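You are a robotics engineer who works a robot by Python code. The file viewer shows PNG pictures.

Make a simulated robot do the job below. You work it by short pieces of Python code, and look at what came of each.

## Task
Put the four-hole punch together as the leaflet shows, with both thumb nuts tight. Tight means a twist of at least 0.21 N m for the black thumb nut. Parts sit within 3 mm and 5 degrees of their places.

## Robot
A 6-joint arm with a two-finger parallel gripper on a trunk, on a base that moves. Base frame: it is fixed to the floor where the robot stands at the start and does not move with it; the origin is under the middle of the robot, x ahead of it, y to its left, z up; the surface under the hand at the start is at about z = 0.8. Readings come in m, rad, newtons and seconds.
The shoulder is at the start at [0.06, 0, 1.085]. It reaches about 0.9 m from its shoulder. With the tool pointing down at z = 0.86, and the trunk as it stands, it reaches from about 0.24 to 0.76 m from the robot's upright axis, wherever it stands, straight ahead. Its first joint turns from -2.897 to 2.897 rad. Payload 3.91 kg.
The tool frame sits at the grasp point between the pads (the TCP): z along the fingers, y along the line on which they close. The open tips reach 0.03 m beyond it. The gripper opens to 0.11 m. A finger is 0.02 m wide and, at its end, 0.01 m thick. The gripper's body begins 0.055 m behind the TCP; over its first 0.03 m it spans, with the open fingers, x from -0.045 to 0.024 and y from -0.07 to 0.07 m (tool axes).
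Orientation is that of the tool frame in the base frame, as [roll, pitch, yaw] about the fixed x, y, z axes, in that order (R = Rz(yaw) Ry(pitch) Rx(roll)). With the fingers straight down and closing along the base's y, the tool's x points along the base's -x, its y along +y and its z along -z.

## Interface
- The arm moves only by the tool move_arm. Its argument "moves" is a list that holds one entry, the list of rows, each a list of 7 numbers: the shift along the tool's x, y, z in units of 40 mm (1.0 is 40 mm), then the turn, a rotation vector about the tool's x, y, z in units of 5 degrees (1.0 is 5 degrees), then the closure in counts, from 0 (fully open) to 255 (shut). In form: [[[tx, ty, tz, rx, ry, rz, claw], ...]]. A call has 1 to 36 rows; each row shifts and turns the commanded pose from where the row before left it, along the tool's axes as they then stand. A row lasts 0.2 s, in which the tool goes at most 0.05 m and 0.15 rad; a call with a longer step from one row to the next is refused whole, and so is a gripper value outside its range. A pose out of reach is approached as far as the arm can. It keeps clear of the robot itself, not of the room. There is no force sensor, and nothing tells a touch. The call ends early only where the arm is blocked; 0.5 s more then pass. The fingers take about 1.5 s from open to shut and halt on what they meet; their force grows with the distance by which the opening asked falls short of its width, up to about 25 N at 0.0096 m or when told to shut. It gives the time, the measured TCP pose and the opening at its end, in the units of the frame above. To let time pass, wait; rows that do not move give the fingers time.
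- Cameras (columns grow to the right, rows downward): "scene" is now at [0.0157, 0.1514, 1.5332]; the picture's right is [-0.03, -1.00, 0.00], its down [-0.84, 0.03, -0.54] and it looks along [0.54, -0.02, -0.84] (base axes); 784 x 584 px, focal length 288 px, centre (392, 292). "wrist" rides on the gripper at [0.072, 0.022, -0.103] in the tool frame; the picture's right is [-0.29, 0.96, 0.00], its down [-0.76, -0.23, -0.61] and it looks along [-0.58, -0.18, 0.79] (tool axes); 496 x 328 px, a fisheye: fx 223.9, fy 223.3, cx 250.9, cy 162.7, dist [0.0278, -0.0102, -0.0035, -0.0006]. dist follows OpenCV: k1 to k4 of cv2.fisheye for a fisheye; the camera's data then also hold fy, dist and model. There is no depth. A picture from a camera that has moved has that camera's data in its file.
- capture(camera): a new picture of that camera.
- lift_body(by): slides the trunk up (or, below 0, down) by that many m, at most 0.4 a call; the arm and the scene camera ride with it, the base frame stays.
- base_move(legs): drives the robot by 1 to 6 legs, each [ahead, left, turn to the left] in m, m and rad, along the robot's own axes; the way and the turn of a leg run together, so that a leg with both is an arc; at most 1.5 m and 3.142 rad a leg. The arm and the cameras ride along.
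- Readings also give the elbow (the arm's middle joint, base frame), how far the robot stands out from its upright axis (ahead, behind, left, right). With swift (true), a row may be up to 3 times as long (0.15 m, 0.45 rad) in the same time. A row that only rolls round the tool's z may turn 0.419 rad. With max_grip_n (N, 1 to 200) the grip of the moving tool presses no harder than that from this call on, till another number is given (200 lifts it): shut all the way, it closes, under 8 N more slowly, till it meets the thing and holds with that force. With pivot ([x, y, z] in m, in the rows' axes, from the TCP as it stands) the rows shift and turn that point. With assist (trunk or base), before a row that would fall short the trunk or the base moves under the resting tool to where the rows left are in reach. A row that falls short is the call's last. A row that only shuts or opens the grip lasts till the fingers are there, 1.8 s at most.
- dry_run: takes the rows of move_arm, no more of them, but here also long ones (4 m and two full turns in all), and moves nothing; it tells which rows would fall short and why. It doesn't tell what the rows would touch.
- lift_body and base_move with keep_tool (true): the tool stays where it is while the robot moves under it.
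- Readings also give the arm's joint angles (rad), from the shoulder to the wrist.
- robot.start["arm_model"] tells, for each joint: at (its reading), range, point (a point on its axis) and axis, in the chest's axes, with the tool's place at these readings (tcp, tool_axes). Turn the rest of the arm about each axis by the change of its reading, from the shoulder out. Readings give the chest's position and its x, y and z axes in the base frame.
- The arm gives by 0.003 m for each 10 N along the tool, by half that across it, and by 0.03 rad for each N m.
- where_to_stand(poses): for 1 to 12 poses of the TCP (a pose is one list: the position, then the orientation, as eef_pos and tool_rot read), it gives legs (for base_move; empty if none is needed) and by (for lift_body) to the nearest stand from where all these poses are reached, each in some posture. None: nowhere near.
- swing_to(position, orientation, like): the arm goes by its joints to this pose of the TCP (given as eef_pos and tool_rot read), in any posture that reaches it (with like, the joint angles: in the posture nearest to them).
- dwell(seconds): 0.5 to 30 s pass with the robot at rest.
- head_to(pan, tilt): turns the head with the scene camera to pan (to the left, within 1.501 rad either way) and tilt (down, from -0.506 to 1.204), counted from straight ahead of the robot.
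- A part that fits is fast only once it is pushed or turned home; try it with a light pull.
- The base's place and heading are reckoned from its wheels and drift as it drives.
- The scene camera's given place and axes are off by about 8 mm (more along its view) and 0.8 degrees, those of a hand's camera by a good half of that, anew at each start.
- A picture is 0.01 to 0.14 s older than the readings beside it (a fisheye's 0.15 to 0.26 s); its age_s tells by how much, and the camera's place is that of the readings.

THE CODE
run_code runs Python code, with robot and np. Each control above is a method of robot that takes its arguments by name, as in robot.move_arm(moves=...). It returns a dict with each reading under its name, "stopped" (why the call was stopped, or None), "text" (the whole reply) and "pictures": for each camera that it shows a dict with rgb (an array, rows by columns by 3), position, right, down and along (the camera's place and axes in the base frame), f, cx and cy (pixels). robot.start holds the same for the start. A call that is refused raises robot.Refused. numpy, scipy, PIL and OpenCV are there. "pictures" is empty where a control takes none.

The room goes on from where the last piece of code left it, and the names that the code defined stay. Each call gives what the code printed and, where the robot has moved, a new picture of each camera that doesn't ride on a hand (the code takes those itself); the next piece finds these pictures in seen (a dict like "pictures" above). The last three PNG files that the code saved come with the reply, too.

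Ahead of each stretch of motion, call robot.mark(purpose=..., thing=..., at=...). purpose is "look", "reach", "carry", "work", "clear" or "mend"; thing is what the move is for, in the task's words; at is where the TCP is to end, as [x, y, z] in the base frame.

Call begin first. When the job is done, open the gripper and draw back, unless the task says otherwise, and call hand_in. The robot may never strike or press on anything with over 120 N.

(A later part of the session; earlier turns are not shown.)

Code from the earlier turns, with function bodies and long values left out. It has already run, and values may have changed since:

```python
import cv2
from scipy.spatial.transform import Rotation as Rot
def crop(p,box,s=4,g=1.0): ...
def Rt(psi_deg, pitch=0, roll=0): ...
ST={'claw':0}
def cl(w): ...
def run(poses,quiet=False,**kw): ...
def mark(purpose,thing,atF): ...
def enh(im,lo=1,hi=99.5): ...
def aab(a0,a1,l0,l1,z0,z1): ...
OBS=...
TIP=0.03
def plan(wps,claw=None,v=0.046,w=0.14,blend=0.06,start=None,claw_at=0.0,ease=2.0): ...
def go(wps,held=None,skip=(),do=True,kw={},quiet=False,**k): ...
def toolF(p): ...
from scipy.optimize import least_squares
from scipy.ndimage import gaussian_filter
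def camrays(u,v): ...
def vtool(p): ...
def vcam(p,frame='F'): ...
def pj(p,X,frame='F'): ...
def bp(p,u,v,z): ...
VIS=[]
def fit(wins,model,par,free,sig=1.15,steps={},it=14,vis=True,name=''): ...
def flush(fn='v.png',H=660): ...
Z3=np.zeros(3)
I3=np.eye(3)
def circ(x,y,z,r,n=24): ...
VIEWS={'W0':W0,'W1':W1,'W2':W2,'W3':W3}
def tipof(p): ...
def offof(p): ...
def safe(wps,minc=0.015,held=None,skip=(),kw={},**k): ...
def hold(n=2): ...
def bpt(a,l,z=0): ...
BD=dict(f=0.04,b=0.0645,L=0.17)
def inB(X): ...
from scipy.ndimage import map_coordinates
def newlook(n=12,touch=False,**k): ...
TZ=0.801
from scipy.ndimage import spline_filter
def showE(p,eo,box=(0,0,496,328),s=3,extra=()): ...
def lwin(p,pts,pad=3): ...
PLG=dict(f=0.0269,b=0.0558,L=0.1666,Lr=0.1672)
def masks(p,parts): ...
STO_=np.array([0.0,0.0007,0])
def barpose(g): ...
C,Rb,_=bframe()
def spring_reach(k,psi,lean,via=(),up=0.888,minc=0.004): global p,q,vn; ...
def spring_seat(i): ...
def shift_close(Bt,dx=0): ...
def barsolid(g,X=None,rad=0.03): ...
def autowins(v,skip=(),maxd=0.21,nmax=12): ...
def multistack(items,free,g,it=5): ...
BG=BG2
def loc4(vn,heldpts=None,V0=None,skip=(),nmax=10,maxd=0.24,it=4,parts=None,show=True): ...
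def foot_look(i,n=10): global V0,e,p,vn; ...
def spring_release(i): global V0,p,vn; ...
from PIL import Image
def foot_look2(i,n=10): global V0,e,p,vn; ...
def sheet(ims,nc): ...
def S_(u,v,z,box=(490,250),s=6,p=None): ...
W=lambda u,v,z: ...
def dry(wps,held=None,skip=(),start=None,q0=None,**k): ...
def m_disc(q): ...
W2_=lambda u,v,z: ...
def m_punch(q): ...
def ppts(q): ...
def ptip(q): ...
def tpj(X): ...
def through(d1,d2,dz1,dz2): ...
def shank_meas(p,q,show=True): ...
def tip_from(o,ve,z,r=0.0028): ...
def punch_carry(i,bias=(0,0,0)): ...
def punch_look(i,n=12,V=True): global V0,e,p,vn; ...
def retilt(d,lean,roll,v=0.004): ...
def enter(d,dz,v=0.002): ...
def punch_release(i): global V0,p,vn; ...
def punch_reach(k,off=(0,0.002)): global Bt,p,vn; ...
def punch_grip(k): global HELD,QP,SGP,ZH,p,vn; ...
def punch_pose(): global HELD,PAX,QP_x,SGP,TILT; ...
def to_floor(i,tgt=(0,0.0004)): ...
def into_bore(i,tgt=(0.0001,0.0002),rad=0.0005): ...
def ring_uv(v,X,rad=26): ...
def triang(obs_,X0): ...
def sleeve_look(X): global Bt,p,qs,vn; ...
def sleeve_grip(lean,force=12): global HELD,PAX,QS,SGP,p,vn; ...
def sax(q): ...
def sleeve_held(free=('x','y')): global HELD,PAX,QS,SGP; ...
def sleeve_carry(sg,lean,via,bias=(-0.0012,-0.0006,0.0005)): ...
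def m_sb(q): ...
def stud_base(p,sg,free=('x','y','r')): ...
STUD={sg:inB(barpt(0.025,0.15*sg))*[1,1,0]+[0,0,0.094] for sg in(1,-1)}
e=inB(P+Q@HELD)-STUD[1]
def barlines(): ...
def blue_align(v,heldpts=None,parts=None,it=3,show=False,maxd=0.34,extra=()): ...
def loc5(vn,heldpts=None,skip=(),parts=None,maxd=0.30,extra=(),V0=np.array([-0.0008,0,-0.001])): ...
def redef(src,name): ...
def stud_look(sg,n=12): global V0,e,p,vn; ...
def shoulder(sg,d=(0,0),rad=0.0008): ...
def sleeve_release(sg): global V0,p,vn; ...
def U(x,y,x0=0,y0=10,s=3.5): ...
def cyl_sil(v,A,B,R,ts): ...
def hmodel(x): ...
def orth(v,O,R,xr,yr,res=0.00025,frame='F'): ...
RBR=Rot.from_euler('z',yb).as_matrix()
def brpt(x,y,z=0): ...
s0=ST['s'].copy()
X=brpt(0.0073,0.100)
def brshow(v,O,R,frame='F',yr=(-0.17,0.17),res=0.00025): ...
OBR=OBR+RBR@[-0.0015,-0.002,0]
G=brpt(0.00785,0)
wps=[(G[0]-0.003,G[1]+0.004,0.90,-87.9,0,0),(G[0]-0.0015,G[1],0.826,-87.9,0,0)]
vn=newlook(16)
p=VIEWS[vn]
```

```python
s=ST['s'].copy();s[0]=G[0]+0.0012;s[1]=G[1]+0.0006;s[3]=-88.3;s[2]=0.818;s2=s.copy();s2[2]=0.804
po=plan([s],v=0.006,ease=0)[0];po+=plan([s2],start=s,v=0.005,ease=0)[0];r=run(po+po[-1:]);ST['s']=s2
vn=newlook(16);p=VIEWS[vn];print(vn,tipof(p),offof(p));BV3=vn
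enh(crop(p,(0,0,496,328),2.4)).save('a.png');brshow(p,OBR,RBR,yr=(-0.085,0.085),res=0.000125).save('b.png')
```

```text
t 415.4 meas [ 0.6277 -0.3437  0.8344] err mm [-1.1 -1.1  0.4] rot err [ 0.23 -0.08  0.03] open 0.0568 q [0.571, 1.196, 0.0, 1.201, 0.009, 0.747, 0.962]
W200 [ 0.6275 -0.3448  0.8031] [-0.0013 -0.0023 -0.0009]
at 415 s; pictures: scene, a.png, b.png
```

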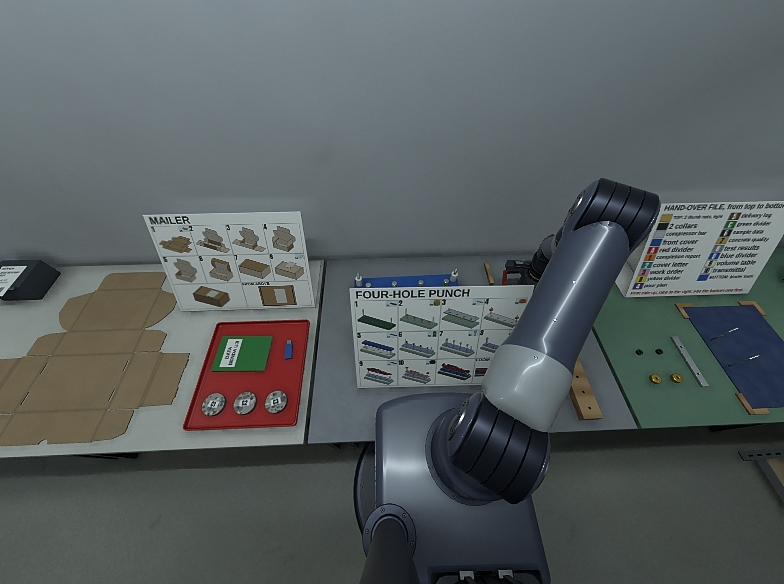

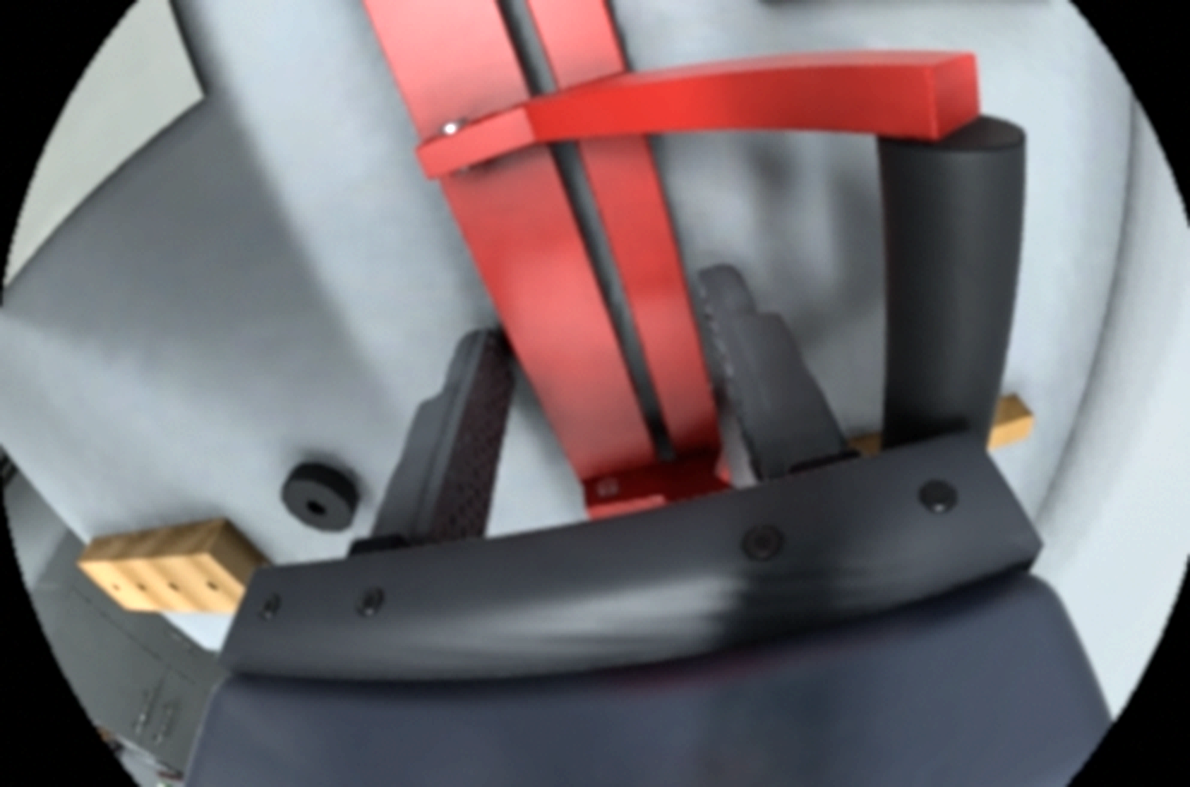

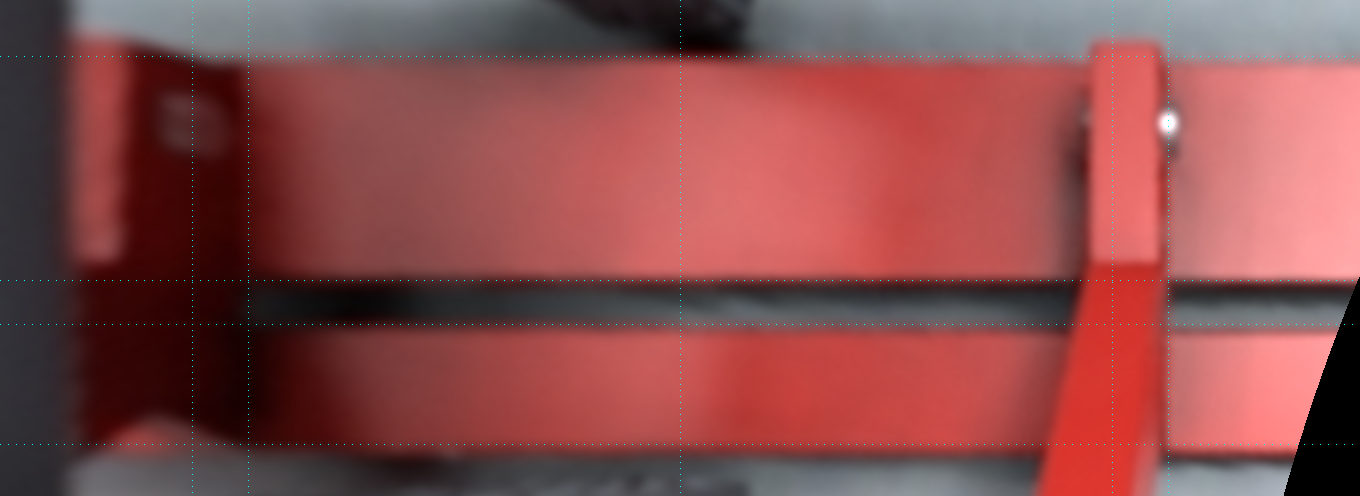

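```python
r=run([(ST['p'],ST['R'],255)],max_grip_n=200);run(hold(1),quiet=True)
vn=newlook(16);p=VIEWS[vn];print(vn,tipof(p),offof(p));BV4=vn
enh(crop(p,(0,0,496,328),2.4)).save('a.png')
P,Q=vtool(p);OT=Q.T@(OBR-P);RT=Q.T@RBR;print(OT,Rot.from_matrix(RT).as_euler('xyz',degrees=True),RT.round(3))
brshow(p,OBR,RBR,yr=(-0.085,0.085),res=0.000125).save('b.png')
```

```text
t 416.5 meas [ 0.6277 -0.344   0.8348] err mm [-1.1 -1.5  0.8] rot err [ 0.23 -0.08 -0.08] open 0.0499 q [0.571, 1.196, 0.0, 1.199, 0.009, 0.747, 0.962]
W201 [ 0.6274 -0.345   0.8034] [-0.0015 -0.0024 -0.0006]
[ 0.0018 -0.0075  0.0244] [179.7969  -0.1736  89.6878] [[ 0.005  1.     0.004]
 [ 1.    -0.005  0.003]
 [ 0.003  0.004 -1.   ]]
at 417 s; pictures: scene, a.png, b.png
```

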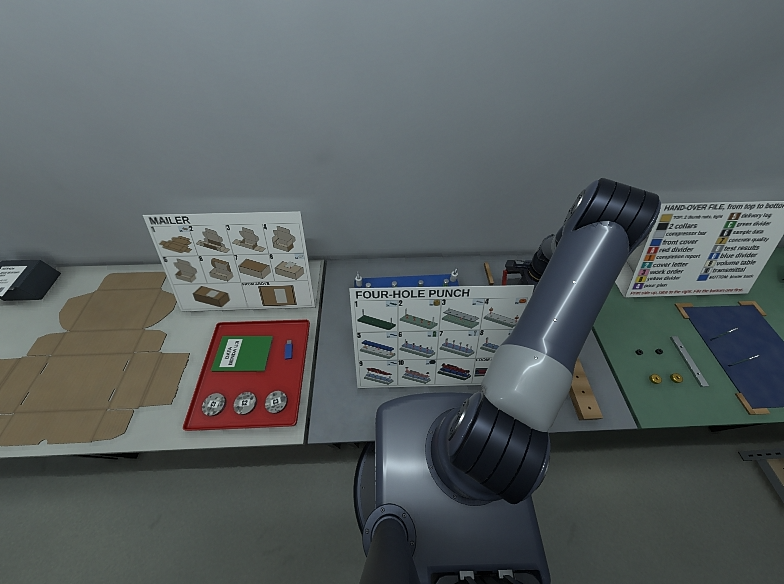

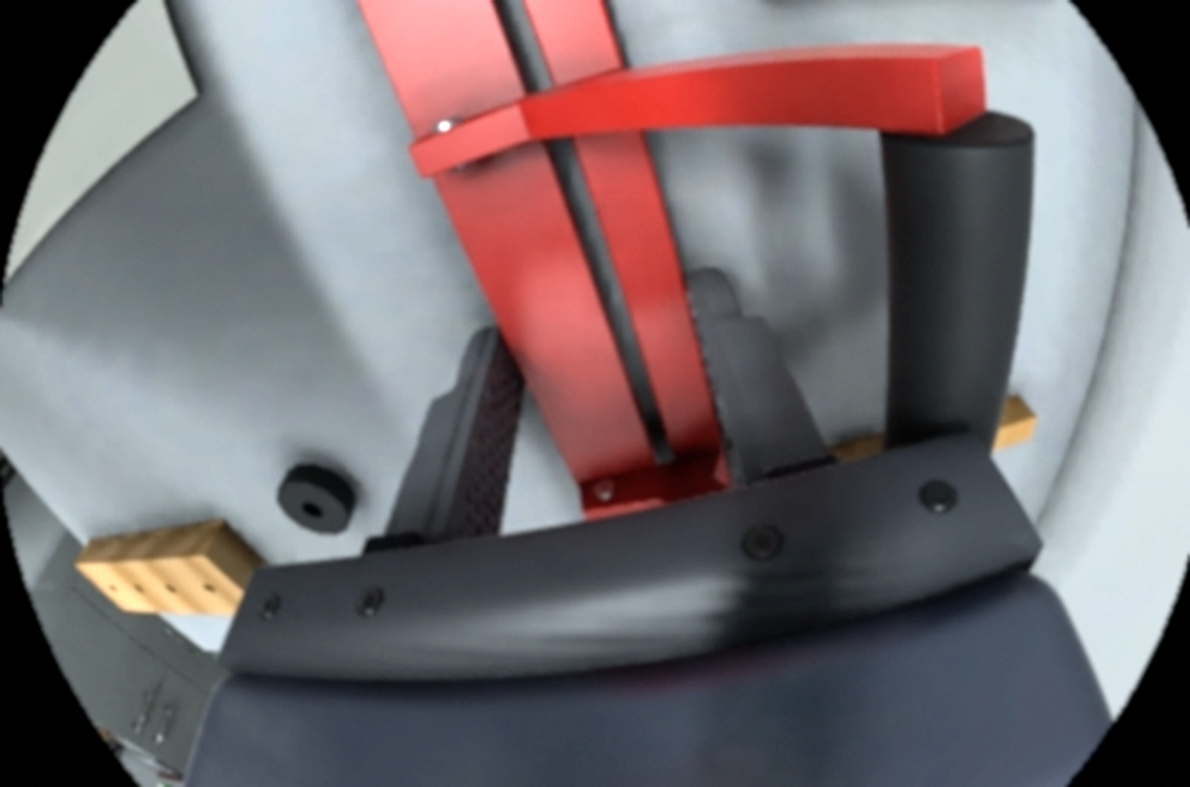

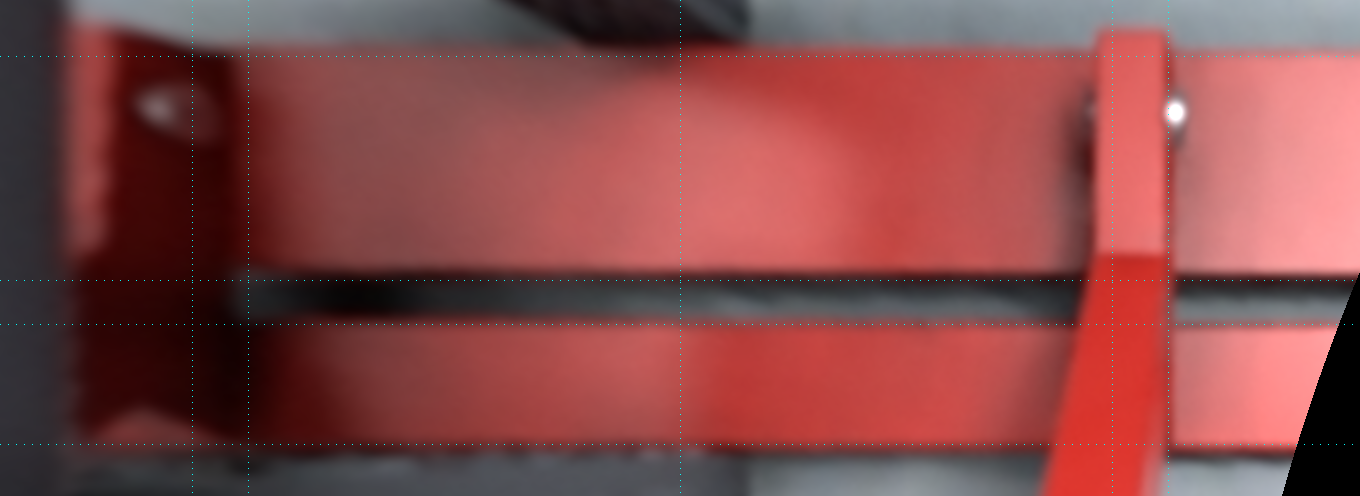

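```python
RTB0=np.array([[0,1,0],[1,0,0],[0,0,-1.]])
def rmeas(v,O,R,EL,rg=3.0,frame='T'):
    im=v.get('rgbf',v['rgb'].astype(float));out=[]
    for nm,X,t,ch in EL:
        W_=O+R@X;u=pj(v,W_,frame);tt=pj(v,W_+R@t*0.001,frame)-u;tt/=np.linalg.norm(tt);n=np.array([-tt[1],tt[0]])
        if not(4<u[1]<322 and 10<u[0]<486): out.append(None);continue
        ss=np.arange(-rg,rg+0.01,0.125);S=u+ss[:,None,None]*n+np.arange(-2,2.1,1)[None,:,None]*tt
        pr=np.stack([map_coordinates(im[...,c],[S[...,1],S[...,0]],order=3,mode='nearest').mean(1) for c in range(3)],1) if False else np.stack([map_coordinates(v['_sp'][c],[S[...,1],S[...,0]],order=3,prefilter=False,mode='nearest').mean(1) for c in range(3)],1)
        g=pr@np.array(ch,float);d=np.abs(np.gradient(g));k=d.argmax();w=np.clip(d-0.45*d[k],0,None)*(np.abs(ss-ss[k])<2.2)
        out.append((u+n*(w@ss)/w.sum(),n,d[k]*8))
    return out
def prep(v):
    if '_sp' not in v: im=v.get('rgbf',v['rgb'].astype(float));v['_sp']=[spline_filter(im[...,c],3) for c in range(3)]
v=VIEWS[BV4];prep(v);P,Q=vtool(v)
OT=Q.T@(OBR+RBR@[-0.0008,0,0.0015]-P);RT=Q.T@RBR
o,Rc=vcam(v,'T');ob=(o-OT)@RT;print('cam in bridge',ob)
def onY(u,v_,y): d=(Rc@camrays(np.array((u+.5)/2.4-.5),np.array((v_+.5)/2.4-.5)))@RT;return ob+d*(y-ob[1])/d[1]
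print('inner',[(onY(*u,0.054)*1000).round(1).tolist() for u in [(422,178),(527,139),(700,125),(850,126),(945,134),(985,112)]])
print('outer',[(onY(*u,0.061)*1000).round(1).tolist() for u in [(412,146),(520,103),(800,55),(940,50),(980,46)]])
enh(crop(v,(160,5,440,90),5)).save('a.png')
```

```text
cam in bridge [0.0303 0.069  0.1222]
inner [[-14.1, 54.0, 11.6], [10.2, 54.0, 12.4], [39.6, 54.0, 47.9], [53.9, 54.0, 65.1], [60.9, 54.0, 73.8], [71.1, 54.0, 67.2]]
outer [[-15.0, 61.0, 7.0], [10.2, 61.0, 5.3], [54.7, 61.0, 50.1], [68.4, 61.0, 62.5], [75.8, 61.0, 61.0]]
at 417 s; pictures: a.png
```

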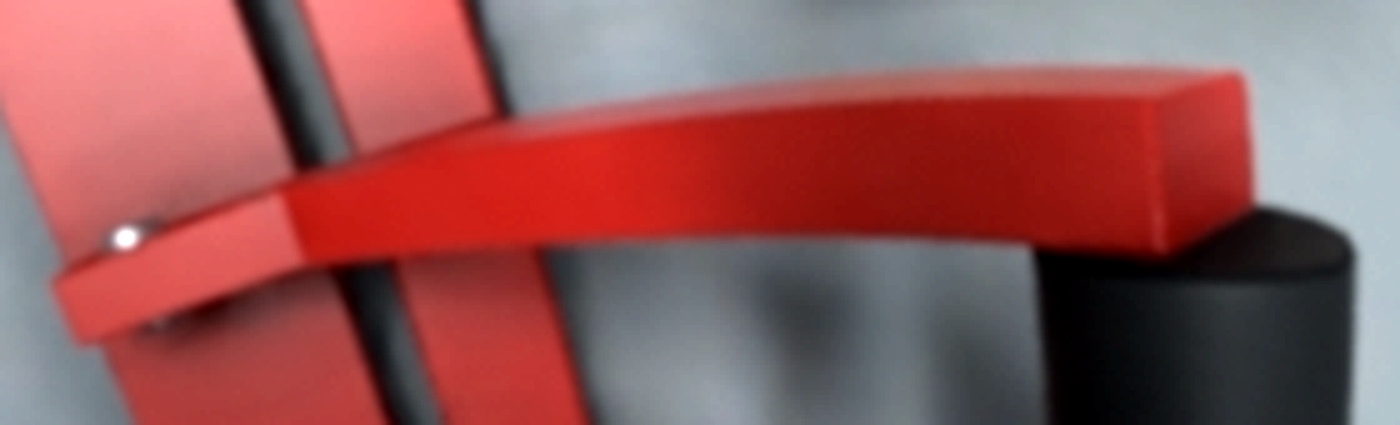

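```python
ex,ey=np.array([1.,0,0]),np.array([0,1.,0]);CR=(1,-0.5,-0.5);CL=(1,0,0)
EL=[]
for y in list(np.arange(0.022,0.047,0.006))+[0.068,0.074,0.080]+[-0.044,-0.036,-0.028]: EL.append(('bf',np.array([-0.0173,y,0]),ey,CR))
for y in list(np.arange(-0.040,0.047,0.01))+[0.068,0.074]: EL.append(('bb',np.array([0.011,y,0]),ey,CR));EL.append(('pf',np.array([0.017,y,0]),ey,CR))
for y in list(np.arange(0.018,0.047,0.007))+[0.068,0.074]: EL.append(('pb',np.array([0.033,y,0]),ey,CR))
ta=np.array([51,0,62.]);ta/=np.linalg.norm(ta)
for s_ in np.arange(0.036,0.068,0.005): EL.append(('ai',np.array([0.0102,0.054,0.0124])+ta*s_,ta,CR))
for s_ in np.arange(0.076,0.0785,0.002): EL.append(('ah',np.array([0.0102,0.054,0.0124])+ta*s_,ta,CR))
for x in (-0.011,-0.006,-0.001,0.004): EL.append(('fl',np.array([x,-0.0545,0]),ex,CL))
for x in (-0.001,0.003,0.007): EL.append(('li',np.array([x,0.054,0.012]),ex,CL))
EL.append(('le',np.array([-0.0145,0.0575,0.012]),ey,CR))
for y in (0.03,0.04): EL.append(('hd',np.array([0.0665,y,0.071])+0.0085*np.array([0.88,0,0.47]),ey,(0.33,0.33,0.33)))
def set_ref(v,O,R):
    global ELR
    prep(v);M=rmeas(v,O,R,EL,4.0);o,Rc=vcam(v,'T');ELR=[]
    for (nm,X,t,ch),m in zip(EL,M):
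        if m is None: continue
        W_=O+R@X;d=Rc@camrays(np.array(m[0][0]),np.array(m[0][1]));X2=(o+d*((W_-o)@d)/(d@d)-O)@R;ELR.append((nm,X2,t,ch))
    return M
def bridge_pose(v,O,R,show=True):
    prep(v)
    for it in range(3):
        M=rmeas(v,O,R,ELR,4.0 if it==0 else 2.2);ok=[i for i,m in enumerate(M) if m is not None];X=np.array([ELR[i][1] for i in ok]);U_=np.array([M[i][0] for i in ok]);N=np.array([M[i][1] for i in ok])
        def f(x): return np.r_[((pj(v,O+R@x[:3]+X@(R@Rot.from_rotvec(x[3:]).as_matrix()).T,'T')-U_)*N).sum(1)/0.15,x[:3]/0.004,x[3:]/0.03]
        s=least_squares(f,np.zeros(6),x_scale=1e-3,loss='soft_l1');O,R=O+R@s.x[:3],R@Rot.from_rotvec(s.x[3:]).as_matrix()
    if show: print('in tool',(O*1000).round(2),'d',((O-OT)@RT*1000).round(2),'rot',Rot.from_matrix(RT.T@R).as_rotvec(degrees=True).round(2),'rms %.2f'%(np.sqrt(np.mean(s.fun[:-6]**2))*0.15))
    v['bro']=[dict(u=M[i][0]) for i in ok];return O,R
M=set_ref(v,OT,RT);showE(v,[dict(u=m[0]) for m in M if m],(130,0,440,220),3.6).save('b.png')
print({nm:np.round(np.mean([e_[1] for e_ in ELR if e_[0]==nm],0)*1000,2).tolist() for nm in sorted({e_[0] for e_ in ELR})})
for k in (BV4,BV3): bridge_pose(VIEWS[k],OT,RT)
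mark('carry','red bridge',bpt(0.016,0,0.095))
s=ST['s'].copy();s[2]+=0.03;r=go([s],v=0.008);run(hold(1),quiet=True)
vn=newlook(12);p=VIEWS[vn];print(offof(p));O1,R1=bridge_pose(p,OT,RT);showE(p,p['bro'],(130,0,440,220),3.6).save('a.png')
```

```text
{'ah': [59.08, 53.87, 71.88], 'ai': [42.58, 53.92, 51.8], 'bb': [11.38, 12.91, -0.06], 'bf': [-16.72, 25.81, -0.22], 'fl': [-3.5, -54.05, -0.45], 'hd': [73.09, 34.93, 74.25], 'le': [-14.23, 57.49, 11.89], 'li': [3.0, 53.79, 12.03], 'pb': [33.01, 43.14, 0.0], 'pf': [16.96, 12.91, 0.0]}
in tool [ 1.74 -8.34 23.02] d [-0.03 -0.06 -0.16] rot [-0.07 -0.14  0.01] rms 0.07
in tool [ 0.64 -7.84 24.99] d [ 0.47 -1.15 -2.13] rot [-0.11 -0.21  0.07] rms 0.12
t 418.5 meas [ 0.6288 -0.3432  0.8629] err mm [-0.  -0.6 -1.1] rot err [ 0.28  0.16 -0.08] open 0.0499 q [0.569, 1.129, 0.0, 1.223, 0.007, 0.791, 0.965]
[-0.0019 -0.     -0.0001]
in tool [ 1.77 -8.23 23.17] d [ 0.08 -0.03 -0.31] rot [ 0.02 -0.18  0.11] rms 0.37
at 419 s; pictures: scene, b.png, a.png
```

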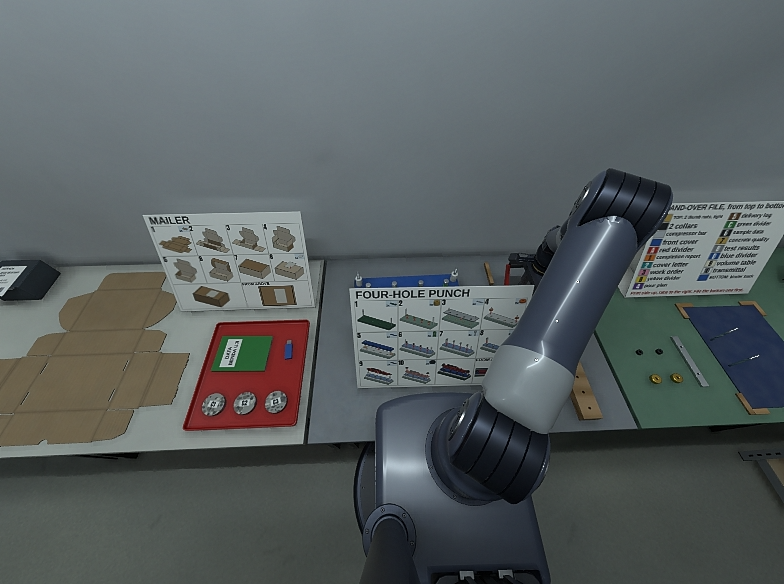

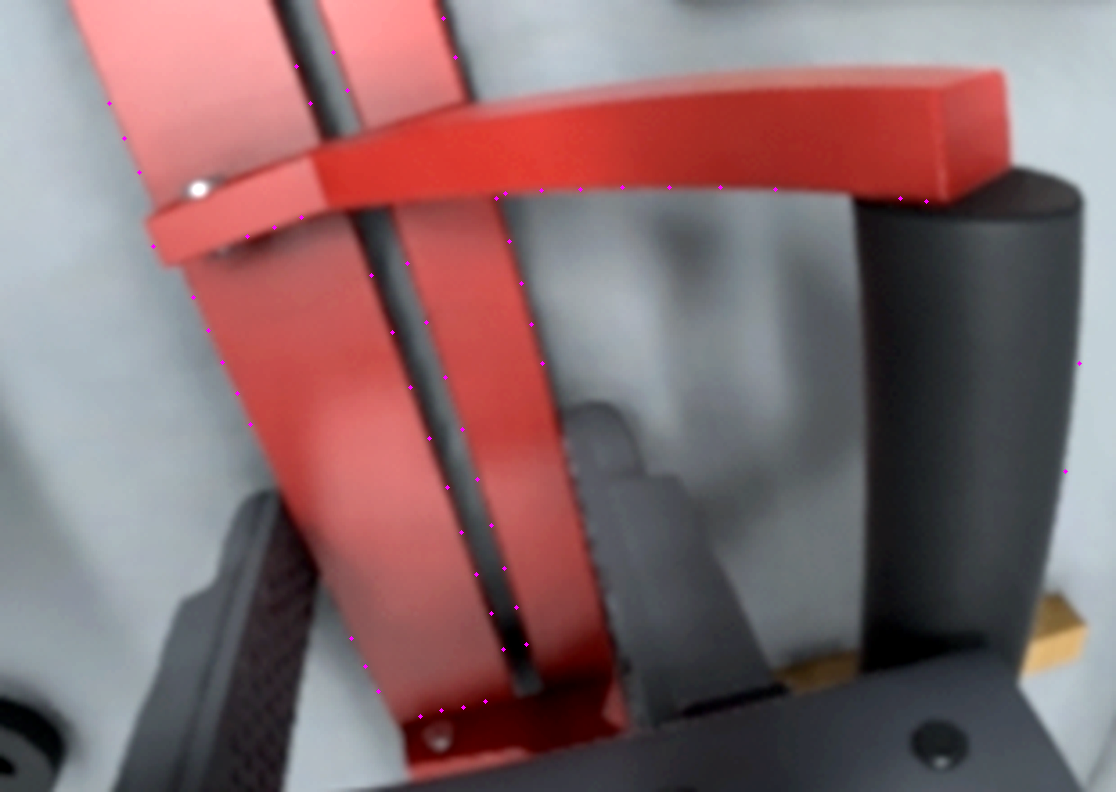

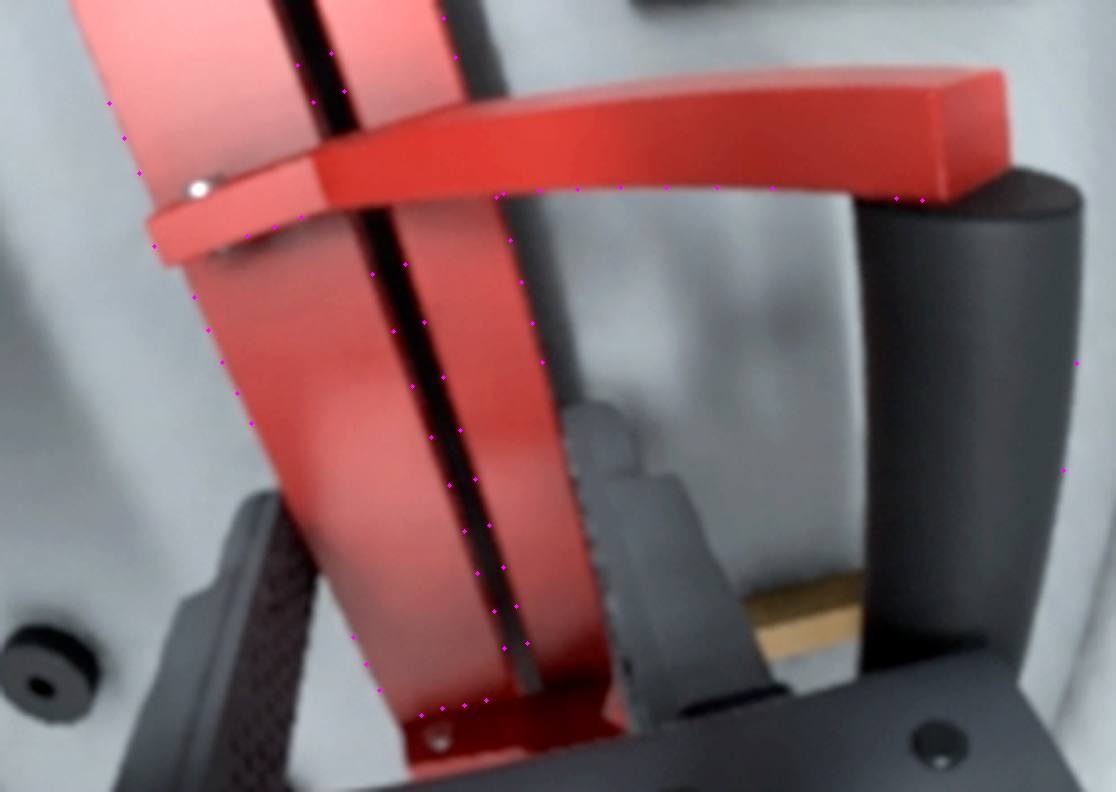

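```python
for k in ('handle','armL','armR'): OBS.pop(k,None)
OTB_,RTB_=O1.copy(),R1.copy();OTB_=OTB_+RTB_@[0.00015,0,0]
def boxp(x0,x1,y0,y1,z0,z1,n=(2,12,2)): return np.array([[x,y,z] for x in np.linspace(x0,x1,n[0]) for y in np.linspace(y0,y1,n[1]) for z in np.linspace(z0,z1,n[2])])
def armp(sg): return np.array([[x,y*sg,z] for x,z in((0.010,0.012),(0.010,0),(0.033,0),(0.061,0.074),(0.073,0.065)) for y in(0.054,0.061)])
BRL=[boxp(-0.017,0.011,-0.165,0.165,-0.008,0),boxp(0.017,0.033,-0.132,0.132,-0.008,0),armp(1),armp(-1),boxp(-0.015,0.011,0.054,0.061,0,0.012,(2,2,2)),boxp(-0.015,0.011,-0.061,-0.054,0,0.012,(2,2,2)),np.array([[0.0665+0.009*np.cos(t),y,0.071+0.009*np.sin(t)] for t in np.linspace(0,6.28,10) for y in(-0.055,0,0.055)])]
BRT=np.vstack([OTB_+X@RTB_.T for X in BRL])
BRPARTS=[OTB_+boxp(-0.017,0.033,y,y+0.04,-0.008,0,(2,2,2))@RTB_.T for y in np.arange(-0.165,0.13,0.04)]+[OTB_+X@RTB_.T for X in BRL[2:]]
def s_from(P,R):
    f=lambda x:Rot.from_matrix(Rt(*x).T@R).as_rotvec();x=least_squares(f,[np.degrees(np.arctan2(-R[1,0],-R[0,0])),0,0]).x;return np.r_[P+TIP*R[:,2],x]
SM=(STUD[1]+STUD[-1])/2;RBT=barpose(BG)[1];yawS=np.arctan2(-(bpt(*STUD[1])-bpt(*STUD[-1]))[0],(bpt(*STUD[1])-bpt(*STUD[-1]))[1]);RBT=Rot.from_euler('z',yawS+np.pi).as_matrix();print(np.degrees(yawS),SM)
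def bridge_s(da,dl,gap): R=RBT@RTB_.T;return s_from(bpt(SM[0]+da,SM[1]+dl,SM[2]+0.008+gap)-R@OTB_,R)
sL=bridge_s(0.038,-0.083,0.018);print(sL,bridge_s(0,0,0.005))
wps=[(0.622,-0.365,0.915,-80,0,0),(0.605,-0.415,0.945,-15,0,0),(0.625,-0.38,0.95,40,0,0),(0.68,-0.24,0.95,82,0,0),sL]
dry(wps,held=BRT,blend=[0.03,0.04,0.05,0.07],w=0.12,v=0.04);print(STO_,BD,PLG)
```

```text
2.703233447720676 [0.0238 0.0007 0.094 ]
[ 0.7008 -0.0487  0.933  92.2779  0.1814  0.0115] [ 0.6591  0.0325  0.92   92.2779  0.1814  0.0115]
rows 32 ik 0.0000 lim 0.96 held/studR 17@31, fing/studR 24@29, held/wall 30@16, held/stack 38@0, held/stickA 43@0, body/wall 45@31, held/stickB 46@0, held/slv-1 49@31
[0.     0.0007 0.    ] {'f': 0.04, 'b': 0.0648, 'L': 0.17} {'f': 0.0269, 'b': 0.0558, 'L': 0.1666, 'Lr': 0.1672}
at 419 s; pictures: none, as the robot has not moved
```

```python
r=safe(wps,minc=0.012,held=BRT,blend=[0.03,0.04,0.05,0.07],w=0.12,v=0.04);run(hold(1),quiet=True)
vn=newlook(16);p=VIEWS[vn];BV5=vn;print(vn,offof(p));O1,R1=bridge_pose(p,OT,RT)
showE(p,p['bro'],(0,0,496,328),2.6).save('a.png')
```

```text
rows 32 ik 0.0000 lim 0.96 held/studR 17@31, fing/studR 24@29, held/wall 30@16, held/stack 38@0
t 426.4 meas [ 0.6992 -0.0487  0.9626] err mm [-1.6 -0.1 -0.4] rot err [0.17 0.17 0.35] open 0.0499 q [-0.014, 0.906, 0.0, 1.302, -0.002, 0.935, -1.6]
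W203 [-0.0026 -0.      0.0008]
in tool [ 1.62 -8.25 23.28] d [ 0.06 -0.18 -0.42] rot [-0.15 -0.42  0.08] rms 0.31
at 427 s; pictures: scene, a.png
```

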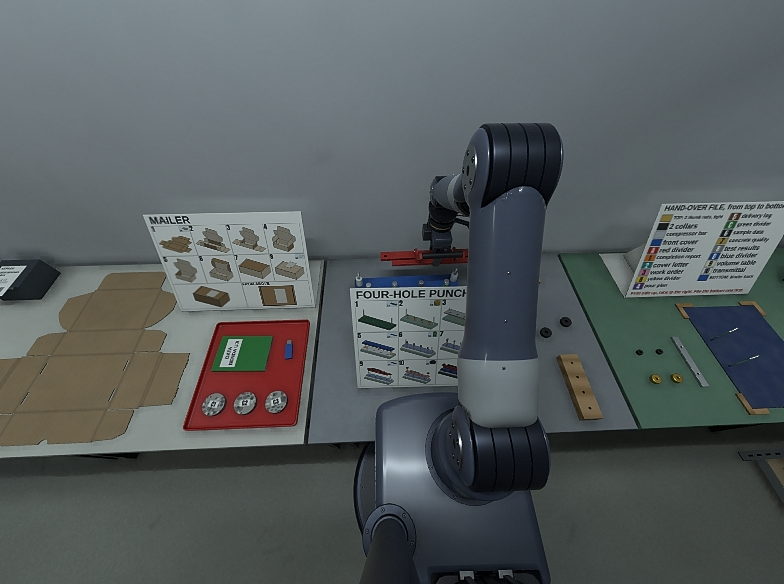

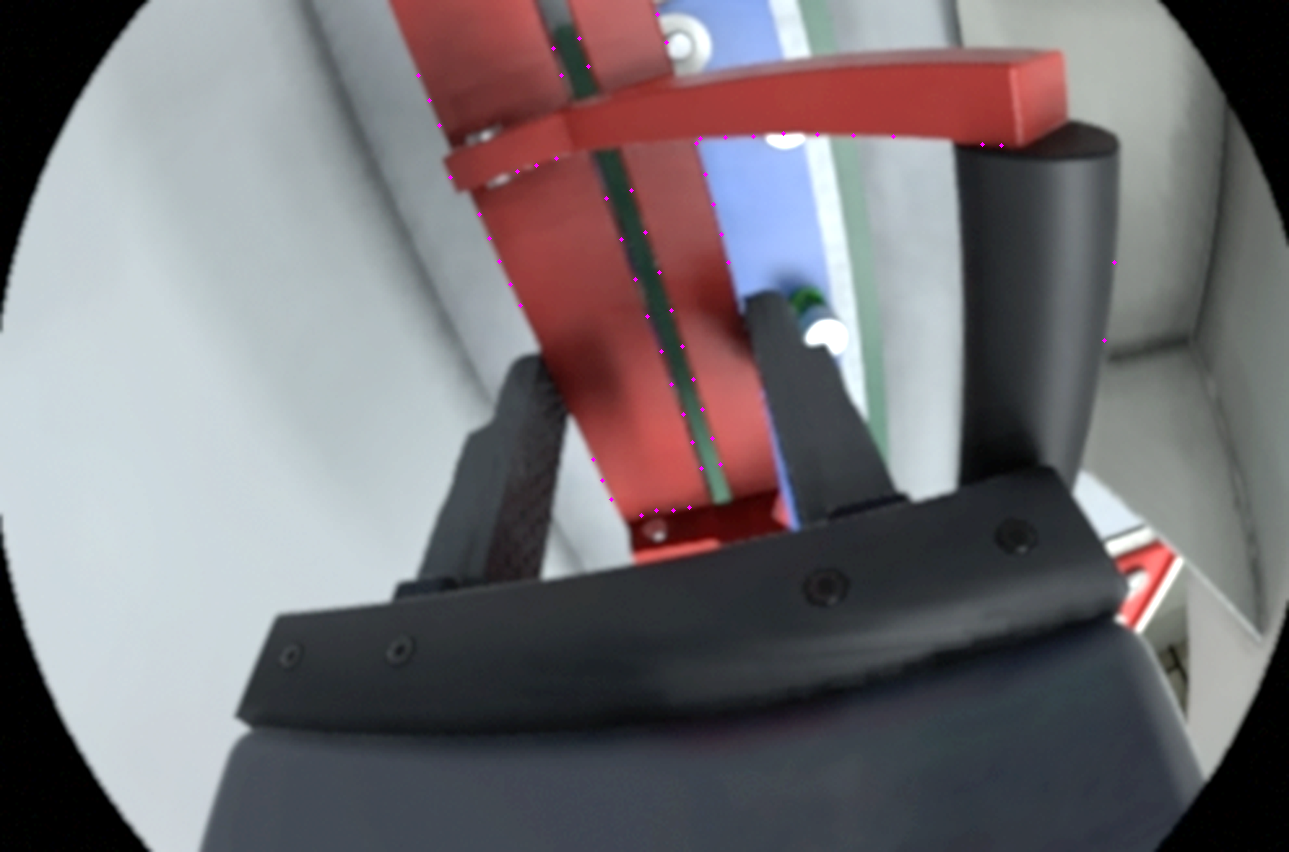

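```python
print(p['rgb'][20:120,290:335].max(),p.keys())
def strips(v,yr=(-0.17,0.06)):
    rows=[]
    im,xs,ys=orth(v,bpt(0,0,0.0073),Rb,(-0.045,-0.005),yr,0.0002);g=im.mean(2);rows.append(np.clip(im/im.max()*255,0,255).astype(np.uint8));g=g/(gaussian_filter(g,(0.1,14))+1)
    rows.append(np.repeat(np.clip((g-0.94)/0.1*255,0,255).astype(np.uint8)[...,None],3,2));return Image.fromarray(np.vstack(rows))
strips(p).save('b.png')
X=bpt(*STUD[-1]);showE(p,[],(240,0,330,60),12,[circ(*X,0.0032),circ(X[0],X[1],X[2]-0.031,0.01),circ(X[0],X[1],X[2]-0.031,0.004)]+barlines()).save('a.png')
```

```text
201 dict_keys(['position', 'right', 'down', 'along', 'f', 'cx', 'cy', 'fy', 'dist', 'model', 'age_s', 'rgb', 'rgbf', 'stand', 'w', 'cmd', 'touch', '_sp', 'bro'])
at 427 s; pictures: b.png, a.png
```

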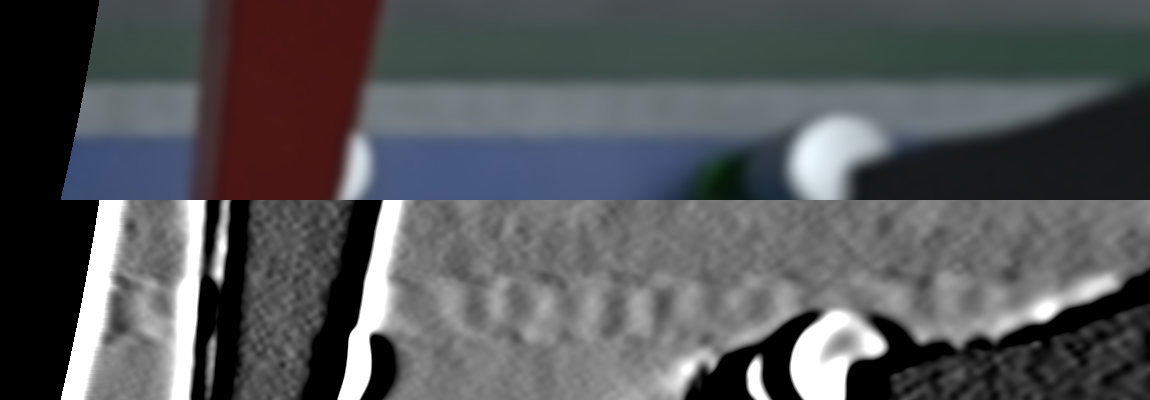

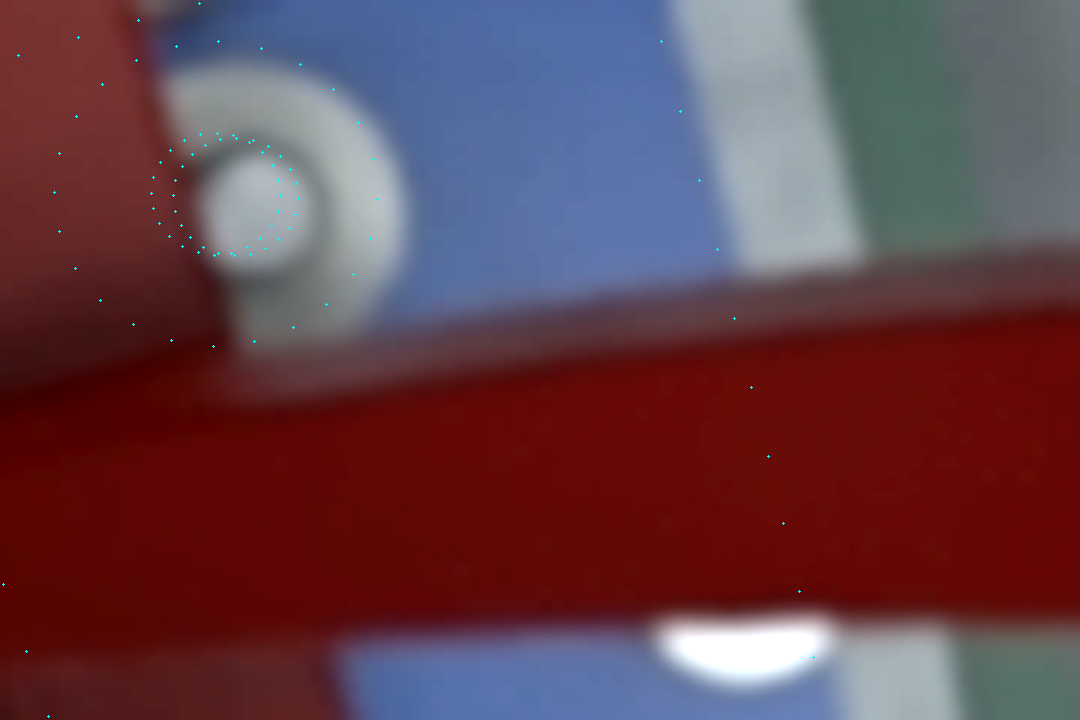

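```python
vn=newlook(60);p=VIEWS[vn];BV5=vn;prep(p);masks(p,BRPARTS);O1,R1=bridge_pose(p,OT,RT)
P0,Q0_=toolF(p);p['tool']=(P0+[0,0,-0.001],Q0_)
VIS.clear();X=bpt(*STUD[-1]);Xs=bp(p,240+257/12,209/12-0.5,X[2])
def m_top(q): return [(('c',q['x'],q['y'],q['z']-0.031,q['z']-0.0005,0.0038),[],Z3,I3),(('c',q['x'],q['y'],q['z']-0.001,q['z'],q['R']),[],Z3,I3),(('c',q['x']+q['sx'],q['y']+q['sy'],q['z']-0.063,q['z']-0.031,0.01),[],Z3,I3)]
qt=fit([lwin(p,circ(Xs[0],Xs[1],X[2]-0.031,0.01),pad=3)],m_top,dict(x=Xs[0],y=Xs[1],z=X[2],R=0.003,sx=0,sy=0),['x','y','R','sx','sy'],name='stud')
d=X-np.array([qt['x'],qt['y'],X[2]]);print('corr',d*1000);p['tool']=(vtool(p)[0]+d,Q0_);print('tip-cmd',offof(p))
def stack_edges(v,ls,show=True):
    prep(v);res={}
    for nm,a,z,ch in (('bar',-0.012,0.031,(1,0,-0.55)),('plate',-0.027,0.0073,(1,0,0)),('base',-0.040,0,(1,0,0))):
        L=[(nm,np.array([a,l,z]),ey,ch) for l in ls];M=rmeas(v,bpt(0,0,0),Rb,L,3.0,'F');out=[]
        for l,m in zip(ls,M):
            if m is None or not v['fm'][int(m[0][1]),int(m[0][0])]: continue
            out.append(inB(bp(v,*m[0],bpt(0,0,z)[2]))[:2])
        out=np.array(out);c=np.polyfit(out[:,1],out[:,0],1);res[nm]=(out,c)
        if show: print(nm,len(out),'a@0 %.2f a@-60 %.2f yaw %.2f sd %.2f'%(c[1]*1000,np.polyval(c,-0.06)*1000,-np.degrees(c[0]),np.std(np.polyval(c,out[:,1])-out[:,0])*1000),'l range',(out[:,1].min()*1000).round(),(out[:,1].max()*1000).round())
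    return res
SE5=stack_edges(p,[l for l in np.arange(-0.15,0.03,0.004) if not -0.055<l<-0.003 and not -0.125<l<-0.088])
flush('a.png');strips(p).save('b.png')
```

```text
in tool [ 1.63 -8.25 23.26] d [ 0.06 -0.17 -0.4 ] rot [-0.17 -0.51  0.08] rms 0.30
stud x=0.6737 y=-0.1177 R=0.00330 sx=-0.00033 sy=0.00064 rms 1.95
corr [ 0.6764 -1.0639  0.    ]
tip-cmd [-0.0019 -0.0011 -0.0002]
bar 12 a@0 -12.26 a@-60 -12.27 yaw -0.00 sd 0.05 l range -150.0 -58.0
plate 17 a@0 -27.63 a@-60 -27.58 yaw 0.04 sd 0.09 l range -146.0 14.0
base 20 a@0 -41.35 a@-60 -41.37 yaw -0.02 sd 0.29 l range -146.0 26.0
at 427 s; pictures: a.png, b.png
```

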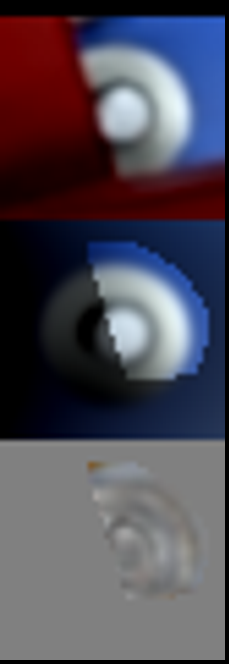

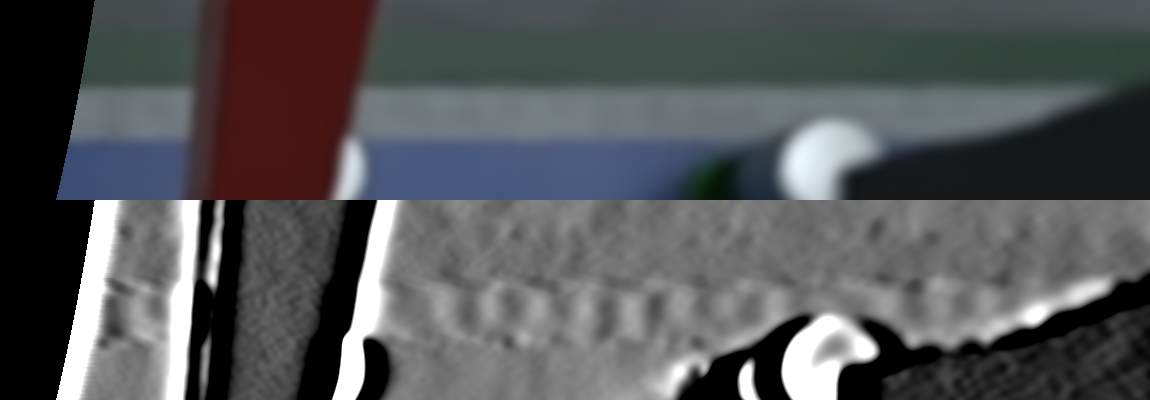

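```python
SM=np.array([0.0241,0.0007,0.094]);RBT=Rb@Rot.from_euler('z',np.pi).as_matrix()
RTB_=RT@Rot.from_rotvec(np.radians([-0.1,-0.3,0.08])).as_matrix();OTB_=O1+RTB_@[0.00015,0,0]
s=bridge_s(0,0,0.0055);s[:3]-=[-0.0016,-0.0010,0.0003];s[3]-=0.2;print(s)
s1=s.copy();s1[2]+=0.009
r=safe([s1,s],minc=0.003,held=BRT,blend=[0.01],v=0.022);run(hold(1),quiet=True)
def bridge_look(n=40,lprior=True):
    global vn,p,e,O1,R1,SEc
    vn=newlook(n);p=VIEWS[vn];prep(p);masks(p,BRPARTS);O1,R1=bridge_pose(p,OT,RT)
    P0,Q0_=toolF(p);p['tool']=(P0+[0,-0.0008,-0.001],Q0_)
    ls=[l for l in np.arange(-0.074,0.05,0.003)]
    for it in range(2):
        SEc=stack_edges(p,ls,False);pts=np.vstack([SEc[k][0]-[a0,0] for k,a0 in(('bar',-0.01227),('plate',-0.0276))]);c=np.polyfit(pts[:,1]+0.03,pts[:,0],1,w=1/(1+(pts[:,0]-np.median(pts[:,0]))**2/0.0003**2))
        P,Q=vtool(p);Rz=Rot.from_euler('z',c[0]).as_matrix();pv_=bpt(-0.02,-0.03);p['tool']=(pv_+Rz@(P-pv_)-Rb[:,0]*c[1],Rz@Q)
    SEc=stack_edges(p,ls);P,Q=vtool(p)
    e=np.array([inB(P+Q@(O1+R1@[0.00015,-0.15*sg,-0.008]))-SM-[0,0.15*sg,0] for sg in(1,-1)])
    print('hole-stud L,R',(e*1000).round(2).tolist(),'tip-cmd',(offof(p)*1000).round(2),'corr',((P-P0)*1000).round(2),'yawcorr %.2f'%np.degrees(Rot.from_matrix(Q@Q0_.T).as_rotvec()[2]))
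    strips(p,(-0.10,0.06)).save('b.png');showE(p,[],(130,0,440,220),3.6,barlines()).save('a.png')
bridge_look()
```

```text
[ 0.6611  0.0334  0.9202 91.9685  0.3022  0.1281]
rows 6 ik 0.0000 lim 1.08 held/studL 12@5, held/studR 13@5, held/slv1 36@5, held/spr1 36@5
t 428.6 meas [0.6602 0.0325 0.9519] err mm [-0.8 -1.   1.7] rot err [0.3  0.17 0.54] open 0.0499 q [-0.182, 0.869, 0.0, 1.431, -0.002, 0.841, -1.431]
in tool [ 1.61 -8.23 23.39] d [ 0.08 -0.19 -0.53] rot [-0.2  -0.67  0.1 ] rms 0.35
Traceback (most recent call last):
  File "code288", line 18, in <module>
    bridge_look()
    ~~~~~~~~~~~^^
  File "code288", line 12, in bridge_look
    SEc=stack_edges(p,ls,False);pts=np.vstack([SEc[k][0]-[a0,0] for k,a0 in(('bar',-0.01227),('plate',-0.0276))]);c=np.polyfit(pts[:,1]+0.03,pts[:,0],1,w=1/(1+(pts[:,0]-np.median(pts[:,0]))**2/0.0003**2))
  File "code287", line 14, in stack_edges
    out=np.array(out);c=np.polyfit(out[:,1],out[:,0],1);res[nm]=(out,c)
                                   ~~~^^^^^
IndexError: too many indices for array: array is 1-dimensional, but 2 were indexed
at 429 s; pictures: scene
```

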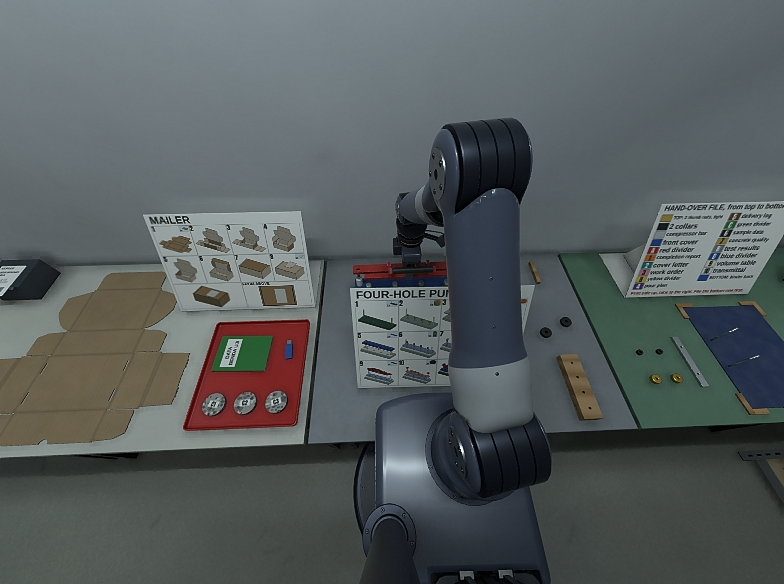

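```python
strips(p,(-0.10,0.06)).save('b.png');showE(p,p['bro'],(130,0,440,220),3.6,barlines()).save('a.png')
```

```text
at 429 s; pictures: b.png, a.png
```

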